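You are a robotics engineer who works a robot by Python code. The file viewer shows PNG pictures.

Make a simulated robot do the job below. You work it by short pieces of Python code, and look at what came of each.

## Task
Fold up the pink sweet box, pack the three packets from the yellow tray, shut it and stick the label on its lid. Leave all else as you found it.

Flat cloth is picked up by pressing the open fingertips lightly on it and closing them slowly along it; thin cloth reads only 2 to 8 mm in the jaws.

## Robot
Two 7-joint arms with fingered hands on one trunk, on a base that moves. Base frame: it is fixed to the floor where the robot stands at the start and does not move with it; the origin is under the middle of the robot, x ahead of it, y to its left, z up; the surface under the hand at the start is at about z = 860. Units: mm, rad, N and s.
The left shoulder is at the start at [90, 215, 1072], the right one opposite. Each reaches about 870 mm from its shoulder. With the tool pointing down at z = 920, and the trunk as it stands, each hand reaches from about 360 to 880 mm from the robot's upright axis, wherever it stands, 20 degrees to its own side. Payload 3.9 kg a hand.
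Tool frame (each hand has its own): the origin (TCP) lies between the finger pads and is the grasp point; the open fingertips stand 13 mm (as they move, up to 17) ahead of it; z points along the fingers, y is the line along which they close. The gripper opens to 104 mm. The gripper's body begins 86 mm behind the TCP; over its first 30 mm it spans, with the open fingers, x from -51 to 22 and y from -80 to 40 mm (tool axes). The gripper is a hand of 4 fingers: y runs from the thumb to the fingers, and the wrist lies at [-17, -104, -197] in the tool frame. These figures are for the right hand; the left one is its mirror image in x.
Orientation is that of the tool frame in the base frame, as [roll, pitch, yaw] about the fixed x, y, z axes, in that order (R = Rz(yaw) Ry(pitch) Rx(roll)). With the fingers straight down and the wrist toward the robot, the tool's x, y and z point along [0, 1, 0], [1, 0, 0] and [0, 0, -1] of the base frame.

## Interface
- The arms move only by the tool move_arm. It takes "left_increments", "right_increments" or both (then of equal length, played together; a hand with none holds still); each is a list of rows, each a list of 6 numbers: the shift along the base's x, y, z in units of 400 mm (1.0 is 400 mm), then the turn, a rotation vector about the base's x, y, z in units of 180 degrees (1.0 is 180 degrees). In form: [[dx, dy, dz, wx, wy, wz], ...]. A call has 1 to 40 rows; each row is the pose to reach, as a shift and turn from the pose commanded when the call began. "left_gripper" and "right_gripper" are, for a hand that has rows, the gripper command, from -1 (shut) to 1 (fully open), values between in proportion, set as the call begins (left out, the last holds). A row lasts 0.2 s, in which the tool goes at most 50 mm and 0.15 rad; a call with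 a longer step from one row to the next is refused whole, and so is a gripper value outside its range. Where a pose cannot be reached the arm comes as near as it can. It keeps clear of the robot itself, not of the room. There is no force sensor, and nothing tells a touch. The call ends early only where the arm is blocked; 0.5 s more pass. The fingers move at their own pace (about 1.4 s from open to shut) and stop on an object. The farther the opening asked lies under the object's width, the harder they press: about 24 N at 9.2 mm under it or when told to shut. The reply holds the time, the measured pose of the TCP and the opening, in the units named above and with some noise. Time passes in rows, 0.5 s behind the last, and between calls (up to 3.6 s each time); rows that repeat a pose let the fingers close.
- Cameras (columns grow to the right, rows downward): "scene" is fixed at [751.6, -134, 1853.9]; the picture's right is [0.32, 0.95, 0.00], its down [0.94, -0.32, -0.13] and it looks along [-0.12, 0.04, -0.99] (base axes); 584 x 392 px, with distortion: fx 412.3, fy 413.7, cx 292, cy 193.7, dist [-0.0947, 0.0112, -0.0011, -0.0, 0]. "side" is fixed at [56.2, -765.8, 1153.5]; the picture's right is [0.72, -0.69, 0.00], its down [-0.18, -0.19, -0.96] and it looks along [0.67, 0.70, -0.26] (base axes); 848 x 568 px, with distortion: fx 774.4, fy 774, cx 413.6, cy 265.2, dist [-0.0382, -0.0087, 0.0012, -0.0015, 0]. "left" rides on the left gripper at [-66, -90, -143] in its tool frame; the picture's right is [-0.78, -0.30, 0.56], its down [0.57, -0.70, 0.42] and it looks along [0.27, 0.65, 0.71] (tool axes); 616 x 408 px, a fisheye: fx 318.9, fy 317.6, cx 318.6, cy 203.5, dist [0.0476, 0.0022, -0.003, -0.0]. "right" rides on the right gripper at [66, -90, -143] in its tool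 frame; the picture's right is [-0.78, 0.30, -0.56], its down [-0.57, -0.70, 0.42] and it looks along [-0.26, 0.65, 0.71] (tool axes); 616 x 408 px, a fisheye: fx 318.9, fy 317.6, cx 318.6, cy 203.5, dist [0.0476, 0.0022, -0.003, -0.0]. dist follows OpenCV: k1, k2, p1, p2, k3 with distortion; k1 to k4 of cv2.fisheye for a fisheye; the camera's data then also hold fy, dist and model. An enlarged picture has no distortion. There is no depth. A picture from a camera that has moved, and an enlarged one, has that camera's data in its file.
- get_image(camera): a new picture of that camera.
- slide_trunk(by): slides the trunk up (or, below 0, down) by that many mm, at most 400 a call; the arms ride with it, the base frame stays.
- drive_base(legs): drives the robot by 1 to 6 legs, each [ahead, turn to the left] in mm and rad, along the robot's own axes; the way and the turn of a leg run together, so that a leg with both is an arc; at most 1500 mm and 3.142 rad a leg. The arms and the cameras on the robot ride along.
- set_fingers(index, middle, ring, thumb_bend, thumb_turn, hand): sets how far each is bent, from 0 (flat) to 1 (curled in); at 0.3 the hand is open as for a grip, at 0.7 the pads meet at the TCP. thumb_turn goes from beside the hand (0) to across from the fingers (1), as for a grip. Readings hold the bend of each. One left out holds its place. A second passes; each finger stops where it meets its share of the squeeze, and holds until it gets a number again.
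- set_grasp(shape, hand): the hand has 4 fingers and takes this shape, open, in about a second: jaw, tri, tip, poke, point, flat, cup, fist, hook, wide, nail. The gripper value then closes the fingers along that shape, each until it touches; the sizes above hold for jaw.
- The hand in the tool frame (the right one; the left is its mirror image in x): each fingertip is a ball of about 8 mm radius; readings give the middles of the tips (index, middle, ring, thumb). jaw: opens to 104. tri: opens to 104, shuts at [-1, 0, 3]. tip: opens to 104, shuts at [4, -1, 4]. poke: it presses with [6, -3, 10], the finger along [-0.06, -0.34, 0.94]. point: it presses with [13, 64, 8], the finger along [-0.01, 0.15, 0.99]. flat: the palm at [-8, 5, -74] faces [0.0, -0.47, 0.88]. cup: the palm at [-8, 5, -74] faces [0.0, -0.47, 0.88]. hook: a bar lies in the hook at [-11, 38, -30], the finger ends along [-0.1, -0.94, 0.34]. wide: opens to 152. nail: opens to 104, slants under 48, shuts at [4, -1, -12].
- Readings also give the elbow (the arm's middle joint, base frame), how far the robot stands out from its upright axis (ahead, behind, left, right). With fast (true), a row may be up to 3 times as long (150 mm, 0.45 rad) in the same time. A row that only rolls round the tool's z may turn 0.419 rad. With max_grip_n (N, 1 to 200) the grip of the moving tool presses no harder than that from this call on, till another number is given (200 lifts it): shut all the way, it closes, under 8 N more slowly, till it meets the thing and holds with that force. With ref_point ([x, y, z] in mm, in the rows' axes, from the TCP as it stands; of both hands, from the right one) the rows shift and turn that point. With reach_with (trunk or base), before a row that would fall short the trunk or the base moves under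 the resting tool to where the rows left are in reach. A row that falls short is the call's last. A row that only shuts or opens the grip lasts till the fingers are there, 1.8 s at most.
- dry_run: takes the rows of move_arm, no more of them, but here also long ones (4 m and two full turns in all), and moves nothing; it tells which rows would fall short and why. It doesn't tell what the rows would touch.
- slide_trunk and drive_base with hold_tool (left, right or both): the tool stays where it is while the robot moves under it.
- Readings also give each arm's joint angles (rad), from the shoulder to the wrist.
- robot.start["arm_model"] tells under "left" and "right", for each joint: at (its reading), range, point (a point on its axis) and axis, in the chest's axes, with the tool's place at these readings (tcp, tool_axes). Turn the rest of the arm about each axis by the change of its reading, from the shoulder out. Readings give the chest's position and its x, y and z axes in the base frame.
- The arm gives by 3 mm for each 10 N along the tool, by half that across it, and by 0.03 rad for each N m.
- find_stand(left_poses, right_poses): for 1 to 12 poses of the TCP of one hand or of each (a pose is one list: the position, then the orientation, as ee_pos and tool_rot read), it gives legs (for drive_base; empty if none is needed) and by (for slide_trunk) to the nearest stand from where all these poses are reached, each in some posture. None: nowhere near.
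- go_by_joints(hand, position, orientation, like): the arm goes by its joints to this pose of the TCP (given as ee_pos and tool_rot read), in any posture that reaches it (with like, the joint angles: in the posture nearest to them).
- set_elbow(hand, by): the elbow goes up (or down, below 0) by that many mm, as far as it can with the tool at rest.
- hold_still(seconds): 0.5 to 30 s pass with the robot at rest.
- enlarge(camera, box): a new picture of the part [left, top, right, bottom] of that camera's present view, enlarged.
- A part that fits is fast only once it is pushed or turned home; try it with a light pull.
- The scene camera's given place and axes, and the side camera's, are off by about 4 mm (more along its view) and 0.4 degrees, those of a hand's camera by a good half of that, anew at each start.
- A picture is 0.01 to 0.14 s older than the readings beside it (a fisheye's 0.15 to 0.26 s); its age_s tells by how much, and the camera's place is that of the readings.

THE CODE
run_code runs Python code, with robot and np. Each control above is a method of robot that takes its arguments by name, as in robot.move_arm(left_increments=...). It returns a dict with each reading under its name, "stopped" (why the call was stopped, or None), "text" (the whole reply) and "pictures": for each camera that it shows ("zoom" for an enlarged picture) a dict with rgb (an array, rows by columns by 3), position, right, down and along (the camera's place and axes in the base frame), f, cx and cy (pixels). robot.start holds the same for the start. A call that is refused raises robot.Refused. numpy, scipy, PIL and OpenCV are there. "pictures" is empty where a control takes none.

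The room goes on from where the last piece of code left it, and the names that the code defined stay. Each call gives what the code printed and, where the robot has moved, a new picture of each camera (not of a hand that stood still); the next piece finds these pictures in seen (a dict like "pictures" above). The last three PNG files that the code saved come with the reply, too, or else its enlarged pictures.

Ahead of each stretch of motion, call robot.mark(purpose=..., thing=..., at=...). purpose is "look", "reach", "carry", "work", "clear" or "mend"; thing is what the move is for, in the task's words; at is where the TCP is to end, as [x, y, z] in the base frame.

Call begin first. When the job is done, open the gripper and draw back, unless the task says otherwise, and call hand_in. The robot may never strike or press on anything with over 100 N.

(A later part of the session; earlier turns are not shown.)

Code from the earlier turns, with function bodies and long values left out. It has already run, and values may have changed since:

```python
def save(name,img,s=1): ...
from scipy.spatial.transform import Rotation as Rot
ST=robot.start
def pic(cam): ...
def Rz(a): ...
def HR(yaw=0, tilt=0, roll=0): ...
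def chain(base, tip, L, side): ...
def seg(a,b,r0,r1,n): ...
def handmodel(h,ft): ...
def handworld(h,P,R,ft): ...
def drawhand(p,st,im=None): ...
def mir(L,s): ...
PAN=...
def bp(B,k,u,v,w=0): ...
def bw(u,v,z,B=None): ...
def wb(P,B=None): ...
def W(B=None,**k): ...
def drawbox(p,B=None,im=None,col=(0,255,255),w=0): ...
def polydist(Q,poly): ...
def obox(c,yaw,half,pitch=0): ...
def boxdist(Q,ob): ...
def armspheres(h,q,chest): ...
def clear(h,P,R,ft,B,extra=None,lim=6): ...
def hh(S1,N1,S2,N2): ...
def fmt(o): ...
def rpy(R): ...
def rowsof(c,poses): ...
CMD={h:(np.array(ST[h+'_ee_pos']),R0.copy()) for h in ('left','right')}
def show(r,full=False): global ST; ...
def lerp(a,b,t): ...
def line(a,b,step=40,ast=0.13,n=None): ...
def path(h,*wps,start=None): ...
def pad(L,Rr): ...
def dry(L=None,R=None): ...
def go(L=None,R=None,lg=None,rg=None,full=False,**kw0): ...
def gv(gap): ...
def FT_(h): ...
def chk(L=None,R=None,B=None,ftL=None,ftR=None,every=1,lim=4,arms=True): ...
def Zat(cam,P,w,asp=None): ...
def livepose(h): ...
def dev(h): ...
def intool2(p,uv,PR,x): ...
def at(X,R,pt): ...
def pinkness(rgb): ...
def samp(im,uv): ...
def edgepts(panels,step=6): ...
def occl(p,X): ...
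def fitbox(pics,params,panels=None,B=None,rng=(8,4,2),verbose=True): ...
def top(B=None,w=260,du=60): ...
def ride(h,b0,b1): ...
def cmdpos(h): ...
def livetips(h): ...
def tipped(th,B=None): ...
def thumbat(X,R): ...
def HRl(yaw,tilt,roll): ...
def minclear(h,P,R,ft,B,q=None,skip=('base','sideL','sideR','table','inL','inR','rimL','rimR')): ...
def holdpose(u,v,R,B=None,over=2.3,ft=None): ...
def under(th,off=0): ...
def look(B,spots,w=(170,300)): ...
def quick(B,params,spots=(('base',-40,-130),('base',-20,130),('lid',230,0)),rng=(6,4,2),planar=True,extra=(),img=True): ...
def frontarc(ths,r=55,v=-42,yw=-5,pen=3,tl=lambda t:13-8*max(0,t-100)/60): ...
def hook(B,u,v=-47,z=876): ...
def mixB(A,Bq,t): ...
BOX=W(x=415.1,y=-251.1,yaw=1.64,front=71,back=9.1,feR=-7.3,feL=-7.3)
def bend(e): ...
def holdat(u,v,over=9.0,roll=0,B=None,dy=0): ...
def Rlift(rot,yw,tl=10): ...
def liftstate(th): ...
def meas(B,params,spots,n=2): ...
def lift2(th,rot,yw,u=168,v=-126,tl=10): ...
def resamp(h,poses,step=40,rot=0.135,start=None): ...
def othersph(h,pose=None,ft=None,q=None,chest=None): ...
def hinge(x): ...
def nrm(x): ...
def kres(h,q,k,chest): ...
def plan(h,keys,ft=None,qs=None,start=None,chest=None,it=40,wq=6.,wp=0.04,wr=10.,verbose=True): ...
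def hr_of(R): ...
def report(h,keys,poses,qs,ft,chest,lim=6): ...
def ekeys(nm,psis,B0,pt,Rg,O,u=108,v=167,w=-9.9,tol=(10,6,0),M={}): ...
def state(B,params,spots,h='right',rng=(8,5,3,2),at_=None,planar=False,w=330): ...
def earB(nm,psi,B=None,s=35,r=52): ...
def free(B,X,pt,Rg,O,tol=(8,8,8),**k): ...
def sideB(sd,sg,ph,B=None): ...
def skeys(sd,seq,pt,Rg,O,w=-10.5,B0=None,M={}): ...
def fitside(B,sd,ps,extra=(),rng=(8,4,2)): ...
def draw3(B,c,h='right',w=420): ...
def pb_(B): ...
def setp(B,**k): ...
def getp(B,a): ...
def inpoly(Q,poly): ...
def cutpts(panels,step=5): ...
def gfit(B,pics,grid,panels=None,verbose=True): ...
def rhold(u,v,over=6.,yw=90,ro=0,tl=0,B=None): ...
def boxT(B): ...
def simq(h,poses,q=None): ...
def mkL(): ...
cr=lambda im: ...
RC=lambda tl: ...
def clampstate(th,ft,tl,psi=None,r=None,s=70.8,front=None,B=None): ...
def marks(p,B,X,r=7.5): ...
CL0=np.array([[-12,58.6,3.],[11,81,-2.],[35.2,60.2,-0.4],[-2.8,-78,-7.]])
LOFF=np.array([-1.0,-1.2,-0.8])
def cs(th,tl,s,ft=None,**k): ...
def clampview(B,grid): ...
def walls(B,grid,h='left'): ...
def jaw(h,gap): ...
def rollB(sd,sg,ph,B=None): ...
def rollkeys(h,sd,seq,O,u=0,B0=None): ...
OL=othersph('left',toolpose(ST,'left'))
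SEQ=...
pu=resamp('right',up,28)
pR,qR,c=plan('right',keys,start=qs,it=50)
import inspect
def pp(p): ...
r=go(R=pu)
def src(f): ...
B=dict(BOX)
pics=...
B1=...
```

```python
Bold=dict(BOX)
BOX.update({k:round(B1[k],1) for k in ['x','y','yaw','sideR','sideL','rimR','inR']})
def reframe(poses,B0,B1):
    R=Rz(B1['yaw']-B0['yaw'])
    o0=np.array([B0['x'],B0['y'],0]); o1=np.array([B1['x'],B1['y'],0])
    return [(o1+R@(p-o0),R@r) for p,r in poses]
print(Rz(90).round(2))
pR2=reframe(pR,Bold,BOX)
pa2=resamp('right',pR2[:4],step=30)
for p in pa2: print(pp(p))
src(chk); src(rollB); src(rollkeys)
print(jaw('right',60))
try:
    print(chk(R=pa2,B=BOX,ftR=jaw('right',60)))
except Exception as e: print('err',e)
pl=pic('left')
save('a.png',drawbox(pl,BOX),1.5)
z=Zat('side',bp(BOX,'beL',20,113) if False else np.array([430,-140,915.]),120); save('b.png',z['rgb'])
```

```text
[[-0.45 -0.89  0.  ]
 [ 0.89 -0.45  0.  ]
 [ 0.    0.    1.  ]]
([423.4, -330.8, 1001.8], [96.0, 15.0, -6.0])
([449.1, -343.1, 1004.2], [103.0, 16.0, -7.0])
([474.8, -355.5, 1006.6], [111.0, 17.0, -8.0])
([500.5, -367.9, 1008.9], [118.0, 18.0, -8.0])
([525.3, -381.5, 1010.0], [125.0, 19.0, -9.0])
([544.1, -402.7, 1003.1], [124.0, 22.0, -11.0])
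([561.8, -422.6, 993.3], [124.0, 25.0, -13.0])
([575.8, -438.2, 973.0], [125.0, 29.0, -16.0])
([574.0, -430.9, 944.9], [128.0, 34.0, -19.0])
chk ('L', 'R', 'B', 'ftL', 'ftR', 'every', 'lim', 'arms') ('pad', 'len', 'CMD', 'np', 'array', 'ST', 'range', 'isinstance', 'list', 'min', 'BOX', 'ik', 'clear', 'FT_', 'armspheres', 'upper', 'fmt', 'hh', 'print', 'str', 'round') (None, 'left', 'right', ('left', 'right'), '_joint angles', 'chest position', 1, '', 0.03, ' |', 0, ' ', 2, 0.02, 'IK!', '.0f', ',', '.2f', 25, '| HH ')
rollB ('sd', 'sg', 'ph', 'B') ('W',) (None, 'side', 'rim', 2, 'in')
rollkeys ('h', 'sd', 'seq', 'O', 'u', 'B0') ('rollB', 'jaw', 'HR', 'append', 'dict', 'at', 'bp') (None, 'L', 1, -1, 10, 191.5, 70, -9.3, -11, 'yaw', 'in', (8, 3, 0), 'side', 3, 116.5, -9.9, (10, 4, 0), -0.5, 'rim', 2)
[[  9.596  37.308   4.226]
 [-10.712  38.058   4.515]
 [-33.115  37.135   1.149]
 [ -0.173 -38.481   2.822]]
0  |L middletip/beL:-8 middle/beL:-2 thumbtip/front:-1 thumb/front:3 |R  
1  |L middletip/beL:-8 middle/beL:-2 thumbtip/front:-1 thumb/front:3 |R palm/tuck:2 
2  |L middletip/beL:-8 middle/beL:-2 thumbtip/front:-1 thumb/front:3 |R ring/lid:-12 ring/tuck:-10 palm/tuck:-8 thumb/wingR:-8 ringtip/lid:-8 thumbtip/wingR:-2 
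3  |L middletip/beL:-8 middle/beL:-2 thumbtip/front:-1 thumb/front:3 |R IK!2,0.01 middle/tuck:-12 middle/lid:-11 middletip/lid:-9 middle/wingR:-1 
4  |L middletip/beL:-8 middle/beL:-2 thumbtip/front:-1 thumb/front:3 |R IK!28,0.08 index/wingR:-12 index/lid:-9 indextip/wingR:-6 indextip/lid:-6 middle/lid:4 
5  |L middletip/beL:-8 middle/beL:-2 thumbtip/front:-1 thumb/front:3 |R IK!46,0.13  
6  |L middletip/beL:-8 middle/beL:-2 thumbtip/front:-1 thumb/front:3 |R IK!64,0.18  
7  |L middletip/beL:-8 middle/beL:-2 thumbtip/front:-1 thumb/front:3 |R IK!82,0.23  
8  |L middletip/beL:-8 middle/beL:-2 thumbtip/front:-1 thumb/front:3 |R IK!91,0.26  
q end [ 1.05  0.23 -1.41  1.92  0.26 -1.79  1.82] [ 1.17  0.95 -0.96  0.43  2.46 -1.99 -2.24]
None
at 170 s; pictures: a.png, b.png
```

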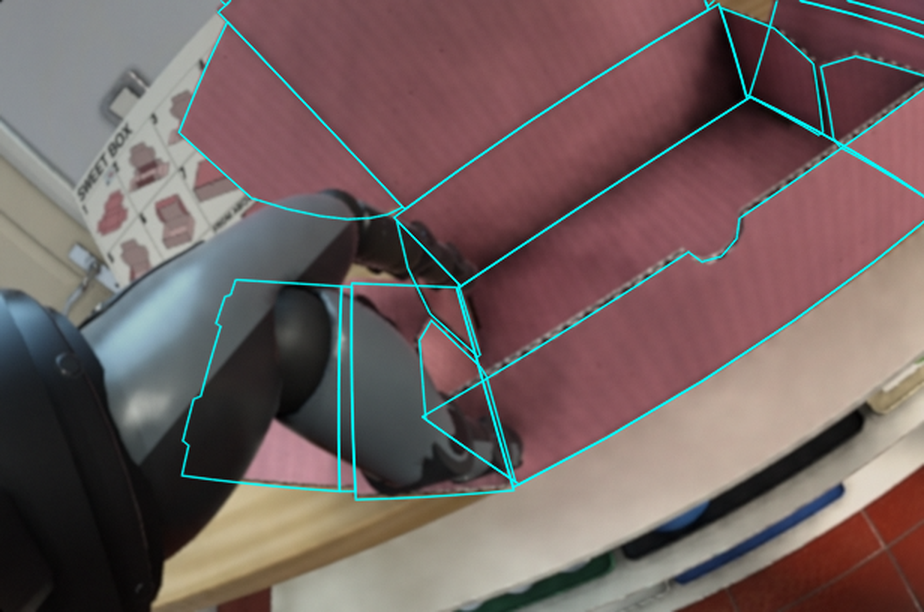

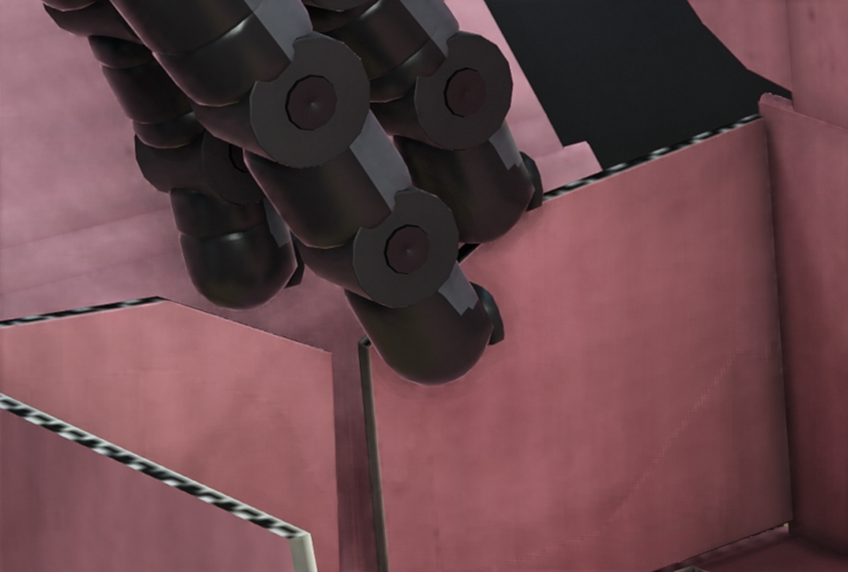

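```python
def reframe(poses,B0,B1):
    R=Rz(np.radians(B1['yaw']-B0['yaw']))
    o0=np.array([B0['x'],B0['y'],0]); o1=np.array([B1['x'],B1['y'],0])
    return [(o1+R@(p-o0),R@r) for p,r in poses]
pR2=reframe(pR,Bold,BOX)
pa2=resamp('right',pR2[:4],step=30)
for p in pa2: print(pp(p))
chk(R=pa2,B=BOX,ftR=jaw('right',60))
Bs=[rollB('R',s[0],s[1],BOX) for s in SEQ]
chk(R=pR2[4:],B=Bs,ftR=[jaw('right',s[3]) for s in SEQ])
```

```text
([403.6, -345.0, 1002.6], [87.0, 15.0, -7.0])
([409.6, -371.7, 1005.8], [87.0, 16.0, -8.0])
([415.6, -398.3, 1009.0], [86.0, 18.0, -9.0])
([419.7, -424.9, 1008.4], [85.0, 20.0, -10.0])
([420.7, -451.6, 1001.9], [85.0, 22.0, -11.0])
([421.7, -475.8, 990.9], [85.0, 25.0, -13.0])
([422.6, -494.2, 971.4], [85.0, 29.0, -16.0])
([425.7, -487.5, 944.9], [89.0, 34.0, -19.0])
0  |L middletip/beL:-8 middle/beL:-2 thumbtip/front:-1 thumb/front:3 |R  
1  |L middletip/beL:-8 middle/beL:-2 thumbtip/front:-1 thumb/front:3 |R  
2  |L middletip/beL:-8 middle/beL:-2 thumbtip/front:-1 thumb/front:3 |R  
3  |L middletip/beL:-8 middle/beL:-2 thumbtip/front:-1 thumb/front:3 |R  
4  |L middletip/beL:-8 middle/beL:-2 thumbtip/front:-1 thumb/front:3 |R  
5  |L middletip/beL:-8 middle/beL:-2 thumbtip/front:-1 thumb/front:3 |R  
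6  |L middletip/beL:-8 middle/beL:-2 thumbtip/front:-1 thumb/front:3 |R  
7  |L middletip/beL:-8 middle/beL:-2 thumbtip/front:-1 thumb/front:3 |R index/inR:3 middle/inR:3 
q end [ 1.05  0.23 -1.41  1.92  0.26 -1.79  1.82] [ 0.36  1.03  0.27  0.97  2.12 -1.85 -1.74]
Traceback (most recent call last):
  File "code11", line 57, in clear
    S,N=handworld(h,P,R,ft)
        ~~~~~~~~~^^^^^^^^^^
  File "code10", line 58, in handworld
    S,N=handmodel(h,ft);return np.c_[S[:,:3]@R.T+P,S[:,3]],N
        ~~~~~~~~~^^^^^^
  File "code10", line 47, in handmodel
    c=chain(base,tip,np.array(L),side);k=1.25 if nm=='thumb' else 1
  File "code10", line 31, in chain
    d=np.array(tip)[1:]-np.array(base)[1:];r=np.linalg.norm(d);best=None
      ~~~~~~~~~~~~~~~~~^~~~~~~~~~~~~~~~~~~
ValueError: operands could not be broadcast together with shapes (3,3) (2,)
at 170 s; pictures: none, as the robot has not moved
```

```python
for s,p,Bk in zip(SEQ,pR2[4:],Bs):
    print(s, pp(p), fmt(clear('right',p[0],p[1],Bk,jaw('right',s[3]))) if True else '')
```

```text
Traceback (most recent call last):
  File "code135", line 2, in <module>
    print(s, pp(p), fmt(clear('right',p[0],p[1],Bk,jaw('right',s[3]))) if True else '')
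                        ~~~~~^^^^^^^^^^^^^^^^^^^^^^^^^^^^^^^^^^^^^^^^
  File "code11", line 57, in clear
    S,N=handworld(h,P,R,ft)
        ~~~~~~~~~^^^^^^^^^^
  File "code10", line 58, in handworld
    S,N=handmodel(h,ft);return np.c_[S[:,:3]@R.T+P,S[:,3]],N
        ~~~~~~~~~^^^^^^
  File "code10", line 43, in handmodel
    ft=np.array(ft,float).copy()
       ~~~~~~~~^^^^^^^^^^
TypeError: float() argument must be a string or a real number, not 'dict'
at 170 s; pictures: none, as the robot has not moved
```

```python
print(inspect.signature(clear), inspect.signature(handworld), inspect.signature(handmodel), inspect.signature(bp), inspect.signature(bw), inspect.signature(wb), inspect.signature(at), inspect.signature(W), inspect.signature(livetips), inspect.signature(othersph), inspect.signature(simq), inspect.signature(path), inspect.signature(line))
for s,p,Bk in zip(SEQ,pR2[4:],Bs):
    print(s, pp(p), fmt(clear('right',p[0],p[1],ft=jaw('right',s[3]),B=Bk)))
print(PAN)
```

```text
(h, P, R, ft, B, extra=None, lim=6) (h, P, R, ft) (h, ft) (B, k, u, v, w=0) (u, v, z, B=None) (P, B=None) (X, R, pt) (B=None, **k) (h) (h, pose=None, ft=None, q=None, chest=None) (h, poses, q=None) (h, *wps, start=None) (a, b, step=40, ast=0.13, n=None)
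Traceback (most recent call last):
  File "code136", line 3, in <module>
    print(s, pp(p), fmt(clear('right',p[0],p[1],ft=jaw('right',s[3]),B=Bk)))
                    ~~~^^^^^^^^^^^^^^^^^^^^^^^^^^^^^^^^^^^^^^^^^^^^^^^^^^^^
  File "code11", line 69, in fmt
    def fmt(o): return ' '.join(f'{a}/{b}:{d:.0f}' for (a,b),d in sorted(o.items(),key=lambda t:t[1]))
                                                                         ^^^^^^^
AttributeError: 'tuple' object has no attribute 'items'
at 170 s; pictures: none, as the robot has not moved
```

```python
def clr(h,p,ft,B,lim=6):
    o=clear(h,p[0],p[1],ft=ft,B=B,lim=lim)
    return fmt([x for x in o if isinstance(x,dict)][0])
for s,p,Bk in zip(SEQ,pR2[4:],Bs):
    print(s, pp(p), clr('right',p,jaw('right',s[3]),Bk))
print(PAN)
```

```text
(49.5, 18, 55, 60, 0, 45, 75) ([426.4, -478.2, 943.6], [93.0, 40.0, -24.0]) index/inR:-3 middle/inR:-1 indextip/inR:1 middletip/inR:2
(62, 18, 52, 60, 0, 47, 77) ([426.7, -451.5, 952.3], [92.0, 42.0, -18.0]) indextip/inR:-1 middle/inR:-0 index/inR:-0 middletip/inR:2
(76, 19, 50, 60, 0, 49, 80) ([425.8, -420.9, 959.4], [92.0, 44.0, -14.0]) indextip/inR:-1 index/inR:1 middletip/inR:2 middle/inR:3
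(88, 24, 48, 60, 0, 51, 83) ([425.0, -390.4, 958.1], [92.0, 47.0, -10.0]) indextip/inR:-1 middletip/inR:2 index/inR:3 middle/inR:5
(89, 42, 46, 60, 0, 52, 86) ([423.8, -373.0, 951.0], [92.0, 49.0, -8.0]) indextip/inR:-1 middletip/inR:2 index/inR:4
(88, 62, 45, 60, 45, 50, 88) ([424.1, -358.1, 941.7], [91.0, 51.0, -6.0]) indextip/inR:-0 thumbtip/sideR:0 middletip/inR:2 thumbtip/feR:5 index/inR:5 thumbtip/beR:5 thumb/sideR:6
(88, 82, 45, 60, 38, 42, 90) ([424.0, -354.0, 928.6], [90.0, 44.0, -3.0]) indextip/inR:-1 thumbtip/sideR:0 middletip/inR:0 ringtip/inR:4 index/inR:5 thumbtip/feR:5 thumbtip/beR:5 thumb/sideR:5 middle/inR:6
(88, 100, 46, 60, 31, 35, 90) ([424.0, -350.5, 917.5], [91.0, 37.0, -2.0]) indextip/inR:-0 thumbtip/sideR:0 middletip/inR:0 ringtip/inR:2 index/inR:4 thumbtip/feR:5 thumb/sideR:5 thumbtip/beR:5 middle/inR:6
(88, 116, 45, 50, 31, 25, 90) ([424.2, -351.8, 911.5], [92.0, 29.0, -1.0]) indextip/inR:-0 thumbtip/sideR:0 middletip/inR:0 ringtip/inR:2 thumb/sideR:4 index/inR:4 thumbtip/feR:5 thumbtip/beR:5 middle/inR:6
(88, 130, 44, 42, 31, 16, 90) ([424.4, -353.4, 906.2], [93.0, 22.0, -0.0]) indextip/inR:-0 thumbtip/sideR:0 middletip/inR:0 ringtip/inR:2 thumb/sideR:4 index/inR:4 thumbtip/beR:5 thumbtip/feR:5 middle/inR:6
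(88, 145, 43, 32, 30, 7, 90) ([424.6, -356.7, 901.8], [94.0, 16.0, 1.0]) indextip/inR:-0 thumbtip/sideR:0 middletip/inR:0 ringtip/inR:2 index/inR:4 thumb/sideR:4 thumbtip/beR:5 thumbtip/feR:5 middle/inR:5
(89, 160, 42, 21, 29, 1, 90) ([424.6, -360.5, 899.3], [95.0, 11.0, 1.0]) indextip/inR:-1 thumbtip/sideR:-0 middletip/inR:0 ringtip/inR:1 index/inR:3 thumb/sideR:3 thumbtip/beR:4 thumbtip/feR:4 middle/inR:5 ring/inR:5
(90, 180, 41, 9, 28, 0, 90) ([425.0, -365.8, 893.4], [92.0, 10.0, 2.0]) ringtip/inR:-0 indextip/inR:0 thumbtip/sideR:0 middletip/inR:0 index/inR:2 ring/inR:2 ringtip/beR:3 indextip/feR:3 middle/inR:3 thumbtip/feR:4 middletip/beR:4 thumbtip/beR:4 thumb/sideR:4 index/feR:5 ring/beR:6
{'base': (None, None, None, [(-74, -116.5), (74, -116.5), (74, 116.5), (-74, 116.5)]), 'front': ('base', (-74, 0), (0, 1), [(-74, -113.3), (-74, 113.3), (-142, 113.3), (-142, 10), (-135, 7), (-132, 0), (-135, -7), (-142, -10), (-142, -113.3)]), 'back': ('base', (74, 0), (0, -1), [(74, -113.3), (143, -113.3), (143, 113.3), (74, 113.3)]), 'lid': ('back', (143, 0), (0, -1), [(143, -105.3), (287.5, -105.3), (287.5, 105.3), (143, 105.3)]), 'tuck': ('lid', (287.5, 0), (0, -1), [(287.5, -100.5), (330, -100.5), (344, -94), (350, -80), (350, 80), (344, 94), (330, 100.5), (287.5, 100.5)]), 'feL': ('front', (0, 113.3), (1, 0), [(-77.5, 113.3), (-77.5, 179), (-81.5, 183), (-124.5, 183), (-137, 158), (-140, 113.3)]), 'beL': ('back', (0, 113.3), (1, 0), [(77.5, 113.3), (77.5, 179), (81.5, 183), (124.5, 183), (137.5, 158), (140.5, 113.3)]), 'sideL': ('base', (0, 116.5), (1, 0), [(-75.5, 116.5), (75.5, 116.5), (75.5, 185), (-75.5, 185)]), 'rimL': ('sideL', (0, 185), (1, 0), [(-71.5, 185), (71.5, 185), (71.5, 191.5), (-71.5, 191.5)]), 'inL': ('rimL', (0, 191.5), (1, 0), [(-71.5, 191.5), (71.5, 191.5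), (68.3, 257.5), (53, 257.5), (51, 260.5), (27, 260.5), (25, 257.5), (-25, 257.5), (-27, 260.5), (-51, 260.5), (-53, 257.5), (-68.3, 257.5)]), 'wingL': ('lid', (0, 105.3), (1, 0), [(145, 105.3), (147, 115), (152, 124), (160, 134), (172, 144), (188, 154.5), (206.5, 164.2), (260, 164.2), (281, 105.3)]), 'feR': ('front', (0, -113.3), (-1, 0), [(-77.5, -113.3), (-77.5, -179), (-81.5, -183), (-124.5, -183), (-137, -158), (-140, -113.3)]), 'beR': ('back', (0, -113.3), (-1, 0), [(77.5, -113.3), (77.5, -179), (81.5, -183), (124.5, -183), (137.5, -158), (140.5, -113.3)]), 'sideR': ('base', (0, -116.5), (-1, 0), [(-75.5, -116.5), (75.5, -116.5), (75.5, -185), (-75.5, -185)]), 'rimR': ('sideR', (0, -185), (-1, 0), [(-71.5, -185), (71.5, -185), (71.5, -191.5), (-71.5, -191.5)]), 'inR': ('rimR', (0, -191.5), (-1, 0), [(-71.5, -191.5), (71.5, -191.5), (68.3, -257.5), (53, -257.5), (51, -260.5), (27, -260.5), (25, -257.5), (-25, -257.5), (-27, -260.5), (-51, -260.5), (-53, -257.5), (-68.3, -257.5)]), 'wingR': ('lid', (0, -105.3), (-1, 0), [(145, -105.3), (147, -115), (152, -124), (160, -134), (172, -144), (188, -154.5), (206.5, -164.2), (260, -164.2), (281, -105.3)])}
at 170 s; pictures: none, as the robot has not moved
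```

```python
robot.mark(purpose='reach', thing='right side panel of the sweet box', at=[426,-487,945])
r=robot.set_grasp(shape='jaw',hand='right')
r=go(R=pa2,rg=gv(60))
print(livetips('right'))
print(jaw('right',60))
```

```text
t 173.7 stopped None chest [-86.4, 0.3, 1178.6]
  left [ 354.2 -155.1  911. ] dev [-0.6 -1.1  4.6] [ 0.  -1.6 -0. ] gap 65.9 q [ 1.06  0.23 -1.43  1.92  0.23 -1.8   1.83]
  right [ 426.1 -486.7  943.5] dev [ 0.4  0.8 -1.4] [ 0.1 -0.  -0.1] gap 59.7 q [ 0.36  1.03  0.26  0.96  2.12 -1.85 -1.75]
  TXT ["right joints allow a turn about the tool's z of: [1.745, -1.222]"]
[[  9.361  36.831   4.093]
 [-10.955  37.296   3.861]
 [-33.449  37.827   0.587]
 [ -0.178 -38.681   2.697]]
[[  9.596  37.308   4.226]
 [-10.712  38.058   4.515]
 [-33.115  37.135   1.149]
 [ -0.173 -38.481   2.822]]
at 174 s; pictures: scene, right, side
```

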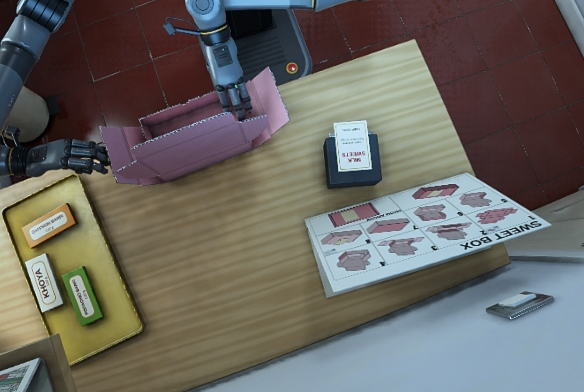

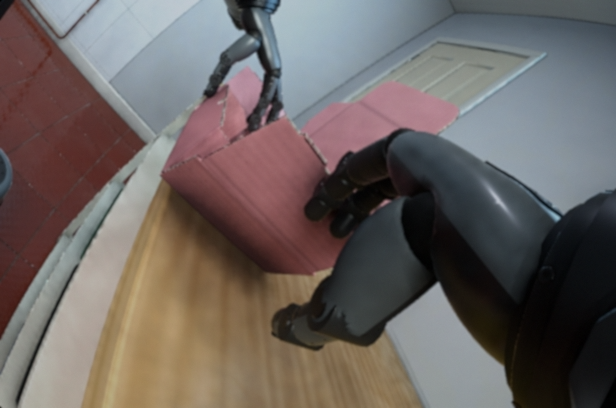

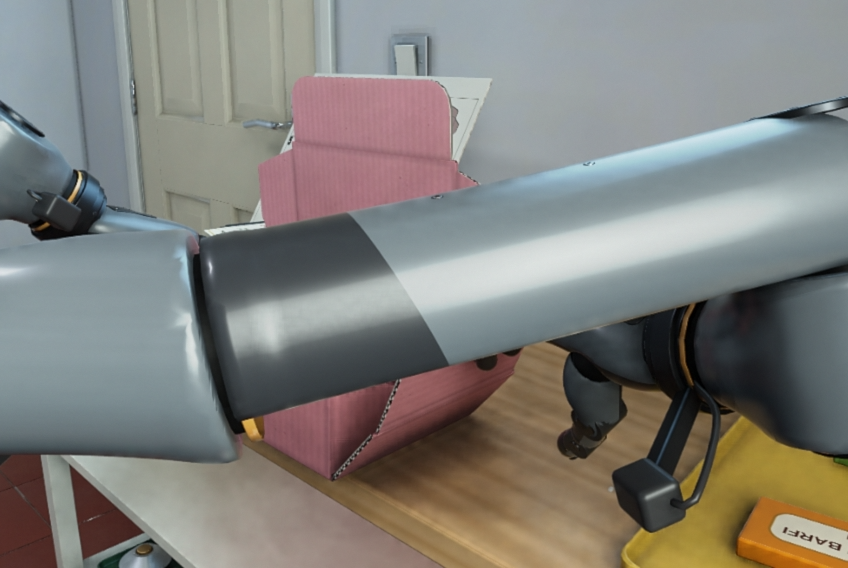

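```python
robot.mark(purpose='work', thing='right side panel of the sweet box', at=[424,-373,951])
p=resamp('right',pR2[4:9],step=14)
print(len(p))
r=go(R=p)
Bk=Bs[4]
zs=Zat('scene',bw(0,-110,70),160); zd=Zat('side',bw(0,-110,70),300); pl=pic('left')
save('a.png',drawbox(zs,Bk)); save('b.png',drawbox(zd,Bk)); save('c.png',drawbox(pl,Bk),1.3)
```

```text
9
t 176.5 stopped None chest [-85.7, -0.3, 1176.7]
  left [ 357.  -155.1  905.4] dev [ 2.2 -1.1 -1. ] [ 0.  -0.2 -0. ] gap 63.5 q [ 1.05  0.23 -1.42  1.92  0.26 -1.79  1.82]
  right [ 424.6 -373.9  951.1] dev [ 0.8 -0.9  0.1] [-0.  -0.   0.2] gap 60.9 q [ 0.36  0.89  0.2   1.12  2.29 -1.87 -1.5 ]
  TXT ["right joints allow a turn about the tool's z of: [3.84, -0.349]"]
at 177 s; pictures: scene, right, left, side, a.png, b.png, c.png
```

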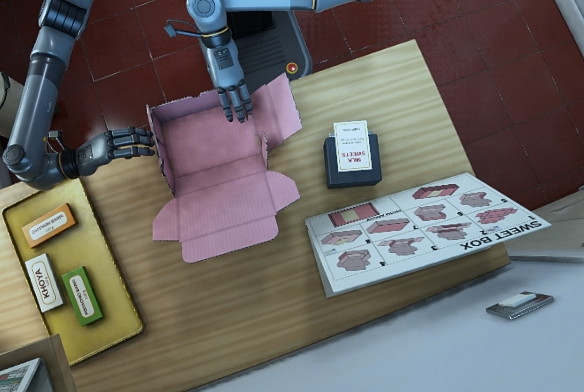

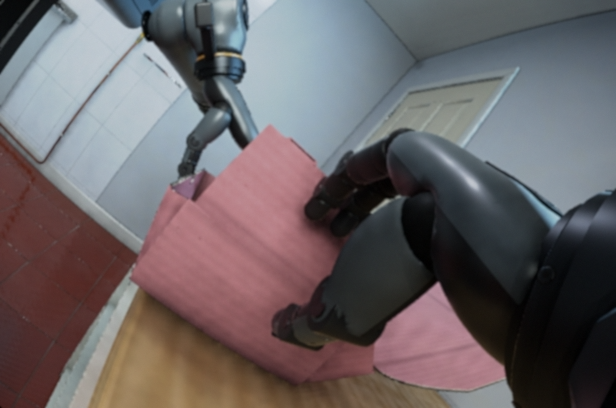

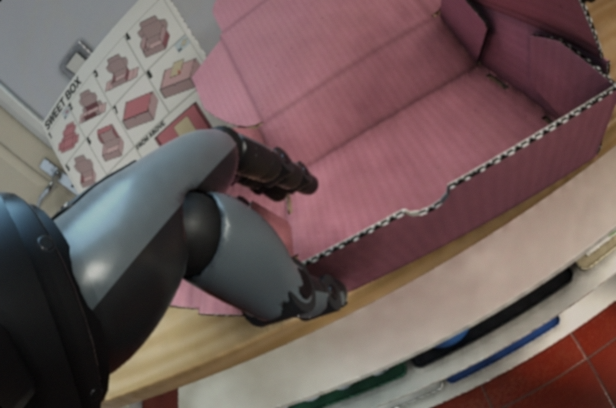

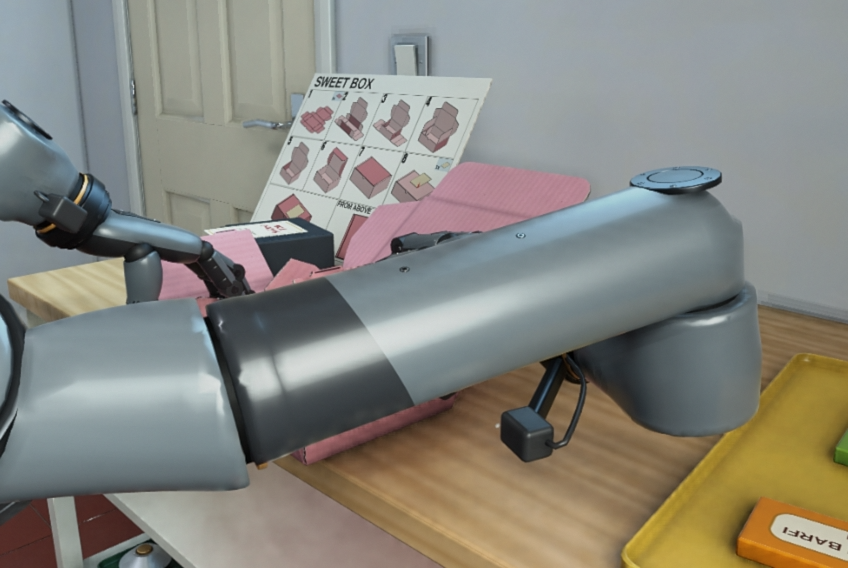

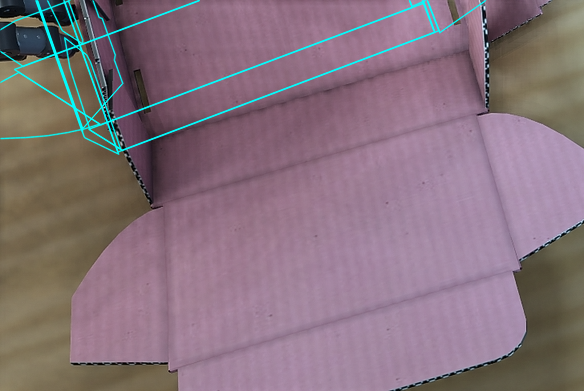

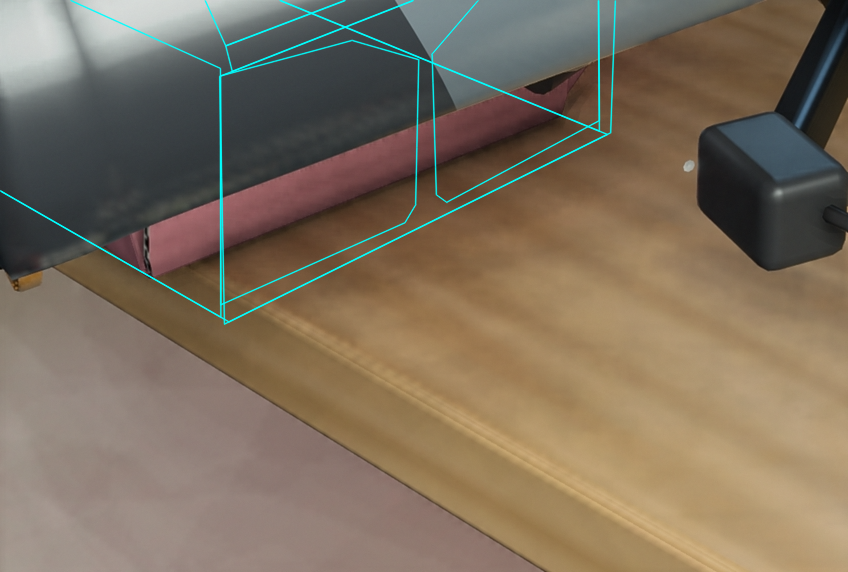

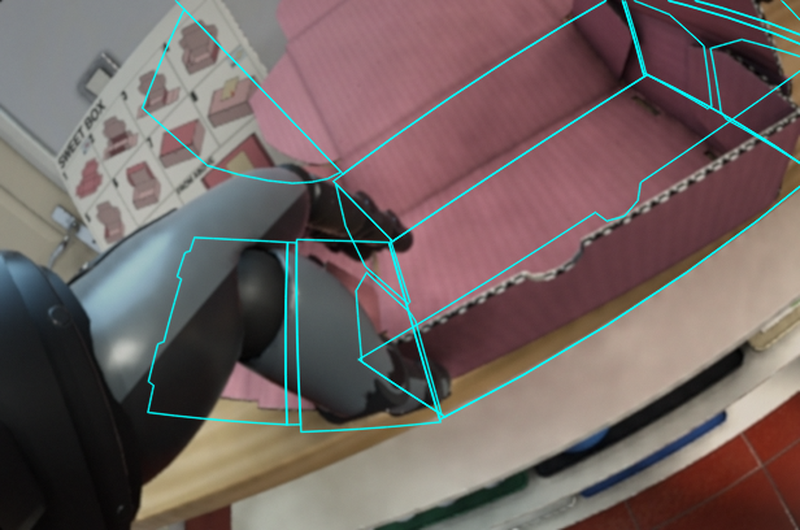

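```python
Bg=W(BOX,y=-228,x=421,yaw=0,back=40,front=72,sideR=85,rimR=10,inR=10,feR=88,beR=88,feL=80,beL=80)
pics=[Zat('scene',np.array([500,-230,900.]),210), pic('left'), pic('right'), pic('side')]
B1=gfit(Bg,pics,[{'x':(12,3),'y':(14,2),'yaw':(6,1.5)},{'back':(10,2),'lid':(4,2)},{'front':(12,2)},{'sideR':(10,2),'phiR':(16,2)},{'sideL':(8,2)},{'feL':(14,2)},{'beL':(14,2)},{'feR':(14,2)},{'beR':(14,2)}])
save('a.png',drawbox(pics[0],B1),1.5); save('b.png',drawbox(pics[1],B1),1.5); save('c.png',drawbox(pics[2],B1),1.5)
```

```text
gfit {'x': 432.2, 'y': -224.3, 'yaw': -3.0, 'back': 40.4, 'lid': -2.0, 'front': 71.6, 'sideR': 85.5, 'phiR': 21.2, 'sideL': 45.9, 'feL': 96.5, 'beL': 79.3, 'feR': 85.9, 'beR': 88.5} 724
at 177 s; pictures: a.png, b.png, c.png
```

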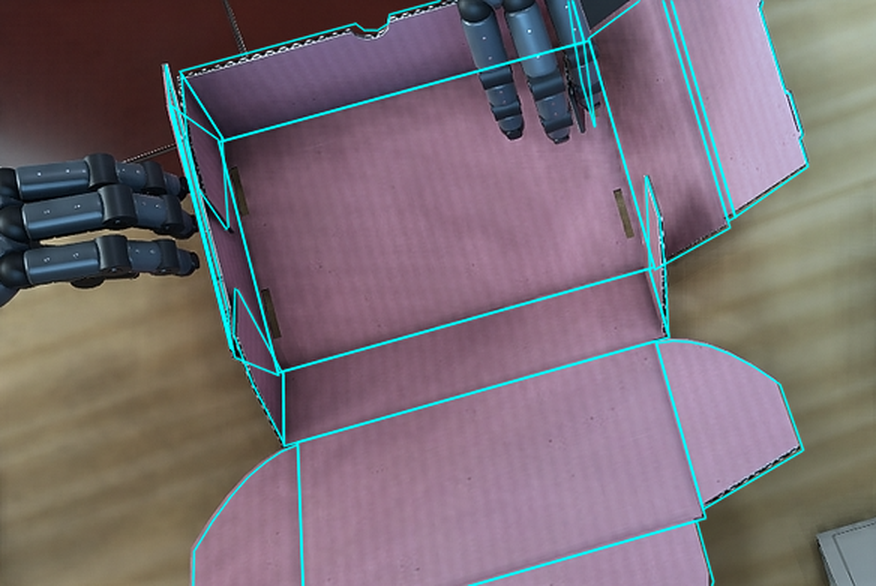

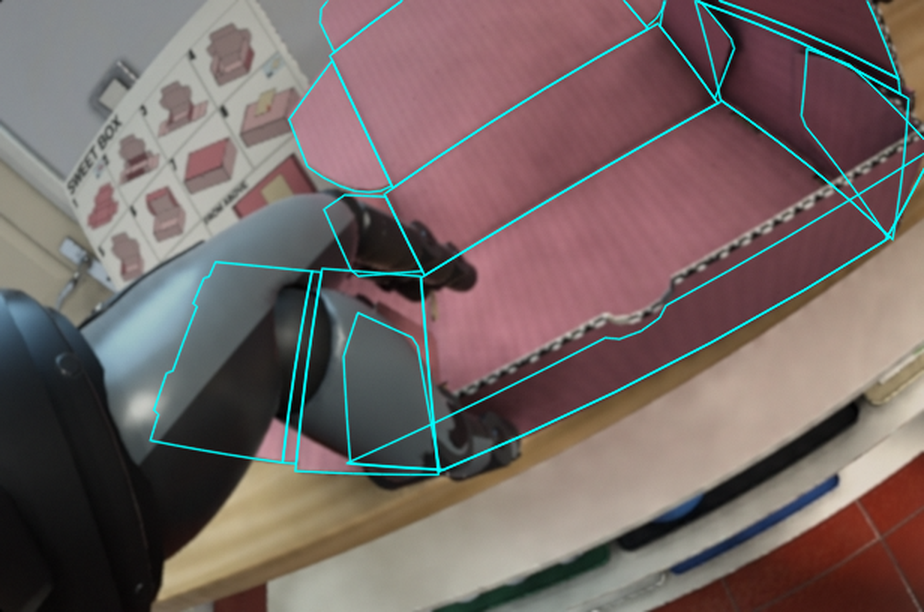

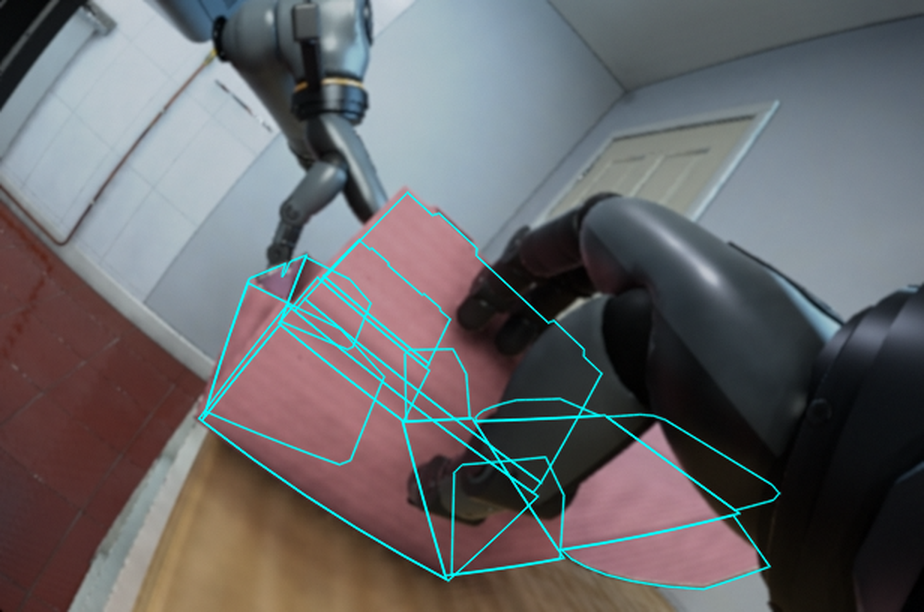

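```python
BOX.update({k:round(float(B1[k]),1) for k in B1})
print(BOX)
np.set_printoptions(precision=1,suppress=True,linewidth=160)
print('live L tips',livetips('left')); 
P,R=livepose('left'); print(P, hr_of(R))
print('box frame', [wb(P+R@t,BOX) for t in livetips('left')])
P,R=livepose('right'); print('R box frame', [wb(P+R@t,BOX) for t in livetips('right')])
print({k:v for k,v in ST.items() if 'bend' in k or 'finger' in k})
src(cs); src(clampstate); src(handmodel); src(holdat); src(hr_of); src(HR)
print(type(OL), np.array(OL).shape if not isinstance(OL,tuple) else [np.array(o).shape for o in OL])
S,N=handmodel('left',livetips('left')); print([(n,s.round(0).tolist()) for s,n in zip(S,N) if 'tip' in n or n in('middle','thumb')])
```

```text
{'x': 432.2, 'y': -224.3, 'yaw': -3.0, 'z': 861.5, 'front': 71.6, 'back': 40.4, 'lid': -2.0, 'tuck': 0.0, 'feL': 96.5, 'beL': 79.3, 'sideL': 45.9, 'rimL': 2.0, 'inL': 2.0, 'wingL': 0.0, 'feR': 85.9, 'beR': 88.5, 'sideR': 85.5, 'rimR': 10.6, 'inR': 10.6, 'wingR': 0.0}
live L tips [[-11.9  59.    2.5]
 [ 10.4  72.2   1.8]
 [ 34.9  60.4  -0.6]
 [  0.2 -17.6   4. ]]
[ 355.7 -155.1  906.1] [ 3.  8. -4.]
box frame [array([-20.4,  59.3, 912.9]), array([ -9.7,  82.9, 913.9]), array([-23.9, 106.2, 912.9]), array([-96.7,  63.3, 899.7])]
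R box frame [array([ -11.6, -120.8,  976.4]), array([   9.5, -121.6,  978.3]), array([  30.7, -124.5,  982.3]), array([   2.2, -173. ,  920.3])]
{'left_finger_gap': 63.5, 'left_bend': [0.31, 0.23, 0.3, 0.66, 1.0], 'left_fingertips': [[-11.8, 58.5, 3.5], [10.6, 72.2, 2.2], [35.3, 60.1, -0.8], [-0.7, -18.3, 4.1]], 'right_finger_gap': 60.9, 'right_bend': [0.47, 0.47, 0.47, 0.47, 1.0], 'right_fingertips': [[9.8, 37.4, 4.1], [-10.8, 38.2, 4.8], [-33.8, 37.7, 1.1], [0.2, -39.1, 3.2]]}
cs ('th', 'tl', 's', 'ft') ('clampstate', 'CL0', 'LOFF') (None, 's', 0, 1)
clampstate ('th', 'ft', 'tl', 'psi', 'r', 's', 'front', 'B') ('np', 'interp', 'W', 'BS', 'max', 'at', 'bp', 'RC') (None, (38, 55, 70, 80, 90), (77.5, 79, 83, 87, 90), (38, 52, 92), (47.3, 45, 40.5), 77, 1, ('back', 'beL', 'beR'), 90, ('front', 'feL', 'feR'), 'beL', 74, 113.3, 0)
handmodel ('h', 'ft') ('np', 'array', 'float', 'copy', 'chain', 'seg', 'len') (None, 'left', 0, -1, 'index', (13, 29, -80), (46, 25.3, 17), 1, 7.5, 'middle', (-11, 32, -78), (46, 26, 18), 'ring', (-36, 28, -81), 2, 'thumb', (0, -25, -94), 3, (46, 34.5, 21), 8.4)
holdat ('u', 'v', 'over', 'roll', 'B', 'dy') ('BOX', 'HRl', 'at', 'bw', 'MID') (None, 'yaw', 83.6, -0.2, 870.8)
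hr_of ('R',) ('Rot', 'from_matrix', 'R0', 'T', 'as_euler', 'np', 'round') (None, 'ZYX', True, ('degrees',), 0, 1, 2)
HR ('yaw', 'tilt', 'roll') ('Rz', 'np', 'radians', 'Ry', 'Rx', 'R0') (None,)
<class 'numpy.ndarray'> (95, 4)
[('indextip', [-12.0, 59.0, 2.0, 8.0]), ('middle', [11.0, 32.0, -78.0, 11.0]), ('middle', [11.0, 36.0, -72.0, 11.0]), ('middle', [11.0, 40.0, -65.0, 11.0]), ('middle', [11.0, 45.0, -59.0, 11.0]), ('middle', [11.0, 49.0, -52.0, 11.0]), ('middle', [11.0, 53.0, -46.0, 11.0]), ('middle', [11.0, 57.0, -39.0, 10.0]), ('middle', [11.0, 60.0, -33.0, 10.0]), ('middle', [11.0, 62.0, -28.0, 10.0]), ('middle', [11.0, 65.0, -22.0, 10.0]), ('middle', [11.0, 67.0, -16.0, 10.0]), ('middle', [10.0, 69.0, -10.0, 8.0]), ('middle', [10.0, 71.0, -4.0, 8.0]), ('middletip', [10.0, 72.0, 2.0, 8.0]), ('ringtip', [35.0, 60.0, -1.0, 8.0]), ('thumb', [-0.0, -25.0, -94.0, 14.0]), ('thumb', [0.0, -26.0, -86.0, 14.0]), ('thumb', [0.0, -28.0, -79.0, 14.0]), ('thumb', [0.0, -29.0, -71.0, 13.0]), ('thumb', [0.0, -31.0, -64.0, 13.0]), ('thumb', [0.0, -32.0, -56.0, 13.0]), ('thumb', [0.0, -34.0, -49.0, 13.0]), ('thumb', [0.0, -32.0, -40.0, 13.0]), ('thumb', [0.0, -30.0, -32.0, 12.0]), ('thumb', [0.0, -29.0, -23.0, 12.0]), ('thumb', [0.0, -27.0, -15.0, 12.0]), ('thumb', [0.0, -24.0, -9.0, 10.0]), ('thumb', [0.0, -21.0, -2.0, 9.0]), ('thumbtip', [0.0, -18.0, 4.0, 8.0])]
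at 177 s; pictures: scene, side
```

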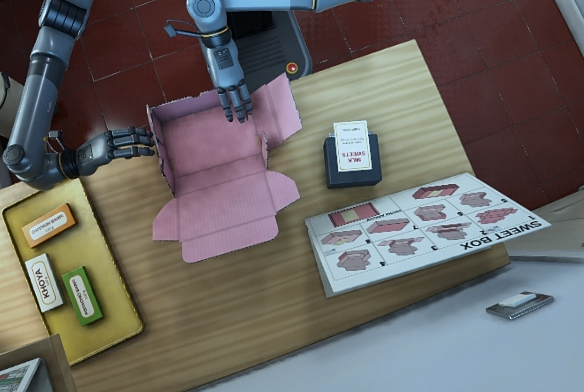

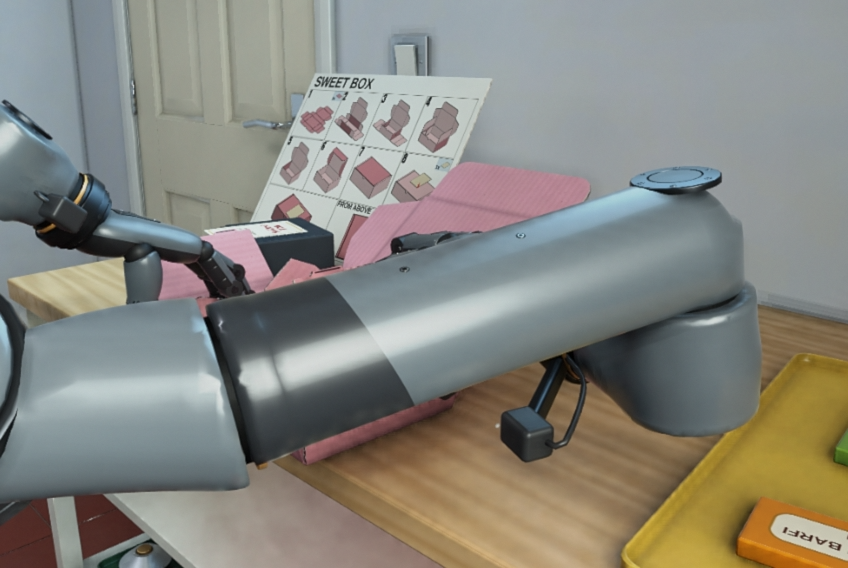

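```python
print(CL0, LOFF, RC if np.size(RC)<12 else 'f')
MT=np.array([10.7,75.5,1.3])
FTC=np.array([[-11.9,59,2.5],MT,[35,60,-0.6],[0,-78,-9.]])
def earpsi(th,p0=79.3): return float(np.interp(th,(40,55,70,80,90),(p0,p0+1,84,87.5,90)))
def cst(th,r,s=0,du=0,dz=0,tl=0,B=None,p0=79.3,yw=3,rl=-4):
    B=B or BOX
    Bk=W(B,back=th,beL=earpsi(th,p0))
    C=bp(Bk,'beL',74+66.5-3*r/44.7+8+s,113.3+r,0)
    a=np.radians(B['yaw']); C=C+np.array([du*np.cos(a),du*np.sin(a),dz])-np.array([2,1,0.])
    return at(C,HR(yw,tl,rl),MT),Bk
BR=W(BOX,sideR=56,rimR=9,inR=9,feR=80,beR=80,front=65,feL=80)
hov,Bk=cst(40.4,44,s=10,dz=10,tl=0,B=BR)
P0,R0_=CMD['left']
Lp=[(P0,R0_)]*3+resamp('left',[(P0+np.array([-3,0,38.]),R0_),(P0+np.array([25,5,58.]),HR(3,3,-4)),(hov[0]+np.array([-12,0,14.]),hov[1]),hov],step=24)
print([pp(p) for p in Lp])
# right: back along the arc
Pr,Rr=CMD['right']
H=bw(0,-116.5,861.5,BOX); print(H)
mid=np.array([-10.8,38.2,4.8]); Xr=Pr+Rr@mid
def rarc(ds):
    a=np.radians(BOX['yaw']); ax=np.array([np.cos(a),np.sin(a),0])
    return H+Rot.from_rotvec(ax*np.radians(ds)).apply(Xr-H)
Rp=[at(rarc(d),HR(92-6*d/40,49-6*d/40,-8-12*d/40),mid) for d in np.linspace(0,40,len(Lp)+1)[1:]]
Rp=[at(rarc(d),HR(92-6*d/40,49-8*d/40,-8-12*d/40),mid) for d in np.minimum(40,np.arange(1,len(Lp)+1)*40/6)]
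print([pp(p) for p in Rp])
for p in Lp[2:]: print(clr('left',p,jaw('left',104),W(BOX,front=66,feL=92)))
print('hover',clr('left',hov,FTC,Bk,12))
print(clr('right',Rp[-1],jaw('right',60),BR,12))
dry(L=Lp,R=Rp)
```

```text
[[-12.   58.6   3. ]
 [ 11.   81.   -2. ]
 [ 35.2  60.2  -0.4]
 [ -2.8 -78.   -7. ]] [-1.  -1.2 -0.8] <function <lambda> at 0x7feb77bd2700>
[([354.8, -154.0, 906.4], [3.0, 8.0, -4.0]), ([354.8, -154.0, 906.4], [3.0, 8.0, -4.0]), ([354.8, -154.0, 906.4], [3.0, 8.0, -4.0]), ([353.1, -154.0, 928.0], [3.0, 8.0, -4.0]), ([356.1, -153.2, 947.4], [3.0, 7.0, -4.0]), ([373.5, -150.1, 959.9], [3.0, 4.0, -4.0]), ([393.0, -144.8, 965.9], [3.0, 2.0, -4.0]), ([413.5, -138.3, 968.3], [3.0, 2.0, -4.0]), ([434.0, -131.7, 970.6], [3.0, 1.0, -4.0]), ([454.6, -125.2, 973.0], [3.0, 0.0, -4.0]), ([469.6, -124.2, 959.3], [3.0, -0.0, -4.0])]
[ 426.1 -340.6  861.5]
[([422.8, -386.6, 950.1], [91.0, 48.0, -10.0]), ([421.5, -400.0, 947.7], [90.0, 46.0, -12.0]), ([420.3, -412.9, 943.7], [89.0, 45.0, -14.0]), ([419.0, -425.2, 938.3], [88.0, 44.0, -16.0]), ([417.9, -436.7, 931.5], [87.0, 42.0, -18.0]), ([416.8, -447.3, 923.4], [86.0, 41.0, -20.0]), ([416.8, -447.3, 923.4], [86.0, 41.0, -20.0]), ([416.8, -447.3, 923.4], [86.0, 41.0, -20.0]), ([416.8, -447.3, 923.4], [86.0, 41.0, -20.0]), ([416.8, -447.3, 923.4], [86.0, 41.0, -20.0]), ([416.8, -447.3, 923.4], [86.0, 41.0, -20.0])]
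ring/feL:-9 ringtip/feL:-5
ringtip/feL:-5 ring/feL:-4







hover 

DRY ['every row is in reach']
at 177 s; pictures: scene, side
```

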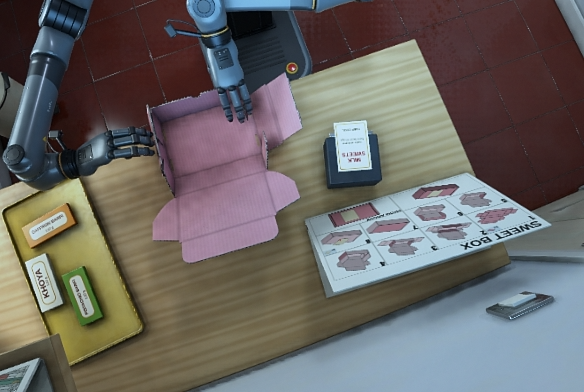

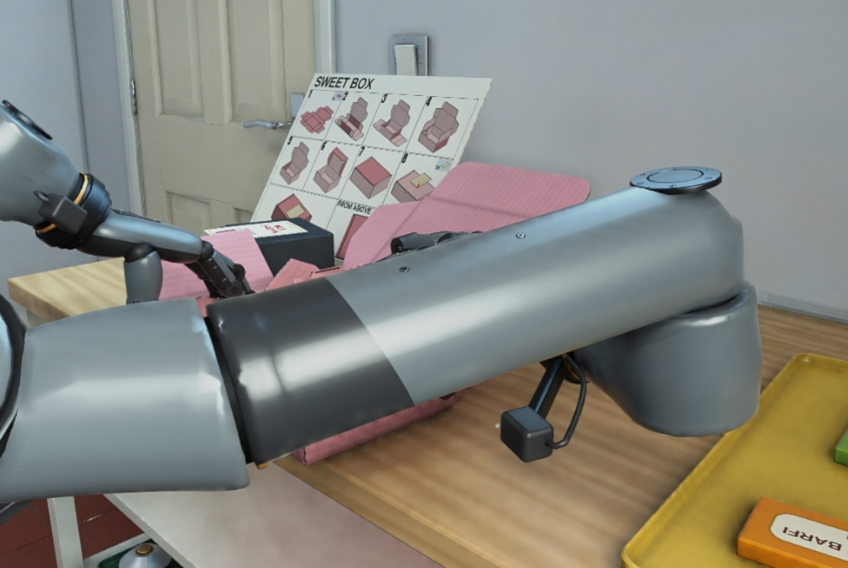

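```python
MT=np.array([11,81,-2.]); FTC=np.array(CL0)
def cst(th,r,s=0,du=0,dz=0,tl=0,B=None,p0=79.3,yw=3,rl=-4):
    B=B or BOX
    Bk=W(B,back=th,beL=earpsi(th,p0))
    C=bp(Bk,'beL',74+66.5-3*r/44.7+8+s,113.3+r,0)
    a=np.radians(B['yaw']); C=C+np.array([du*np.cos(a),du*np.sin(a),dz])+np.array([-1.5,-1.1,-0.8])
    return at(C,HR(yw,tl,rl),MT),Bk
hov,Bk=cst(40.4,44,s=8,dz=10,tl=0,B=BR)
Lp=[(P0,R0_)]*3+resamp('left',[(P0+np.array([-3,0,38.]),R0_),(P0+np.array([25,5,58.]),HR(3,3,-4)),(hov[0]+np.array([-12,0,14.]),hov[1]),hov],step=26)
def rarc2(d,dr):
    a=np.radians(BOX['yaw']); ax=np.array([np.cos(a),np.sin(a),0])
    Rk=Rot.from_rotvec(ax*np.radians(d)); up=np.array([0,np.sin(np.radians(16)),np.cos(np.radians(16))])
    return H+Rk.apply(Xr-H+dr*up)
ds=[6,12,18,24,28,30,31]; drs=[0,0,0,2,6,10,13]
Rp=[at(rarc2(d,dr),HR(92-4*d/31,49-6*d/31,-8-9*d/31),mid) for d,dr in zip(ds,drs)]
Rp+= [Rp[-1]]*(len(Lp)-len(Rp))
print([pp(p) for p in Rp[:7]], len(Lp))
robot.mark(purpose='mend', thing='back wall of the sweet box', at=np.round(hov[0]).tolist())
r=go(L=Lp,R=Rp,lg=1)
r=robot.set_fingers(index=.3,middle=.17,ring=.3,thumb_bend=0,hand='left'); show(r)
print(livetips('left'))
```

```text
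[([423.0, -385.3, 950.3], [91.0, 48.0, -10.0]), ([421.9, -397.4, 948.3], [90.0, 47.0, -11.0]), ([420.8, -409.1, 945.0], [90.0, 46.0, -13.0]), ([419.7, -420.7, 942.6], [89.0, 44.0, -15.0]), ([419.0, -428.9, 942.9], [88.0, 44.0, -16.0]), ([418.5, -433.5, 944.7], [88.0, 43.0, -17.0]), ([418.3, -436.2, 946.6], [88.0, 43.0, -17.0])] 10
t 179.7 stopped None chest [-85.8, -0.2, 1176.9]
  left [ 461.3 -123.9  955.4] dev [-1.9  1.1  1.4] [-0.2  0.  -0.3] gap 97.5 q [ 1.1  0.3 -1.1  1.8  0.5 -1.6  1.5]
  right [ 417.2 -437.3  946.5] dev [-1.1 -1.1 -0.1] [ 0.2 -0.2 -0.1] gap 60.9 q [ 0.2  0.9  0.3  1.1  2.2 -1.8 -1.6]
  TXT ["left joints allow a turn about the tool's z of: [2.793, -1.745]", "right joints allow a turn about the tool's z of: [1.745, -1.396]"]
t 181.0 stopped None chest [-85.7, -0.2, 1176.9]
  left [ 461.4 -124.   955.5] dev [-1.8  1.   1.5] [-0.2  0.  -0.3] gap 118.2 q [ 1.1  0.3 -1.1  1.8  0.5 -1.6  1.5]
  right [ 417.3 -437.3  946.3] dev [-1.  -1.1 -0.3] [ 0.2 -0.1 -0. ] gap 60.9 q [ 0.2  0.9  0.3  1.1  2.2 -1.8 -1.6]
[[-12.6  55.2   3.8]
 [ 11.1   6.5 -23.9]
 [ 29.9   0.5 -31.2]
 [  1.6 -77.2  -7.2]]
at 181 s; pictures: scene, right, left, side
```

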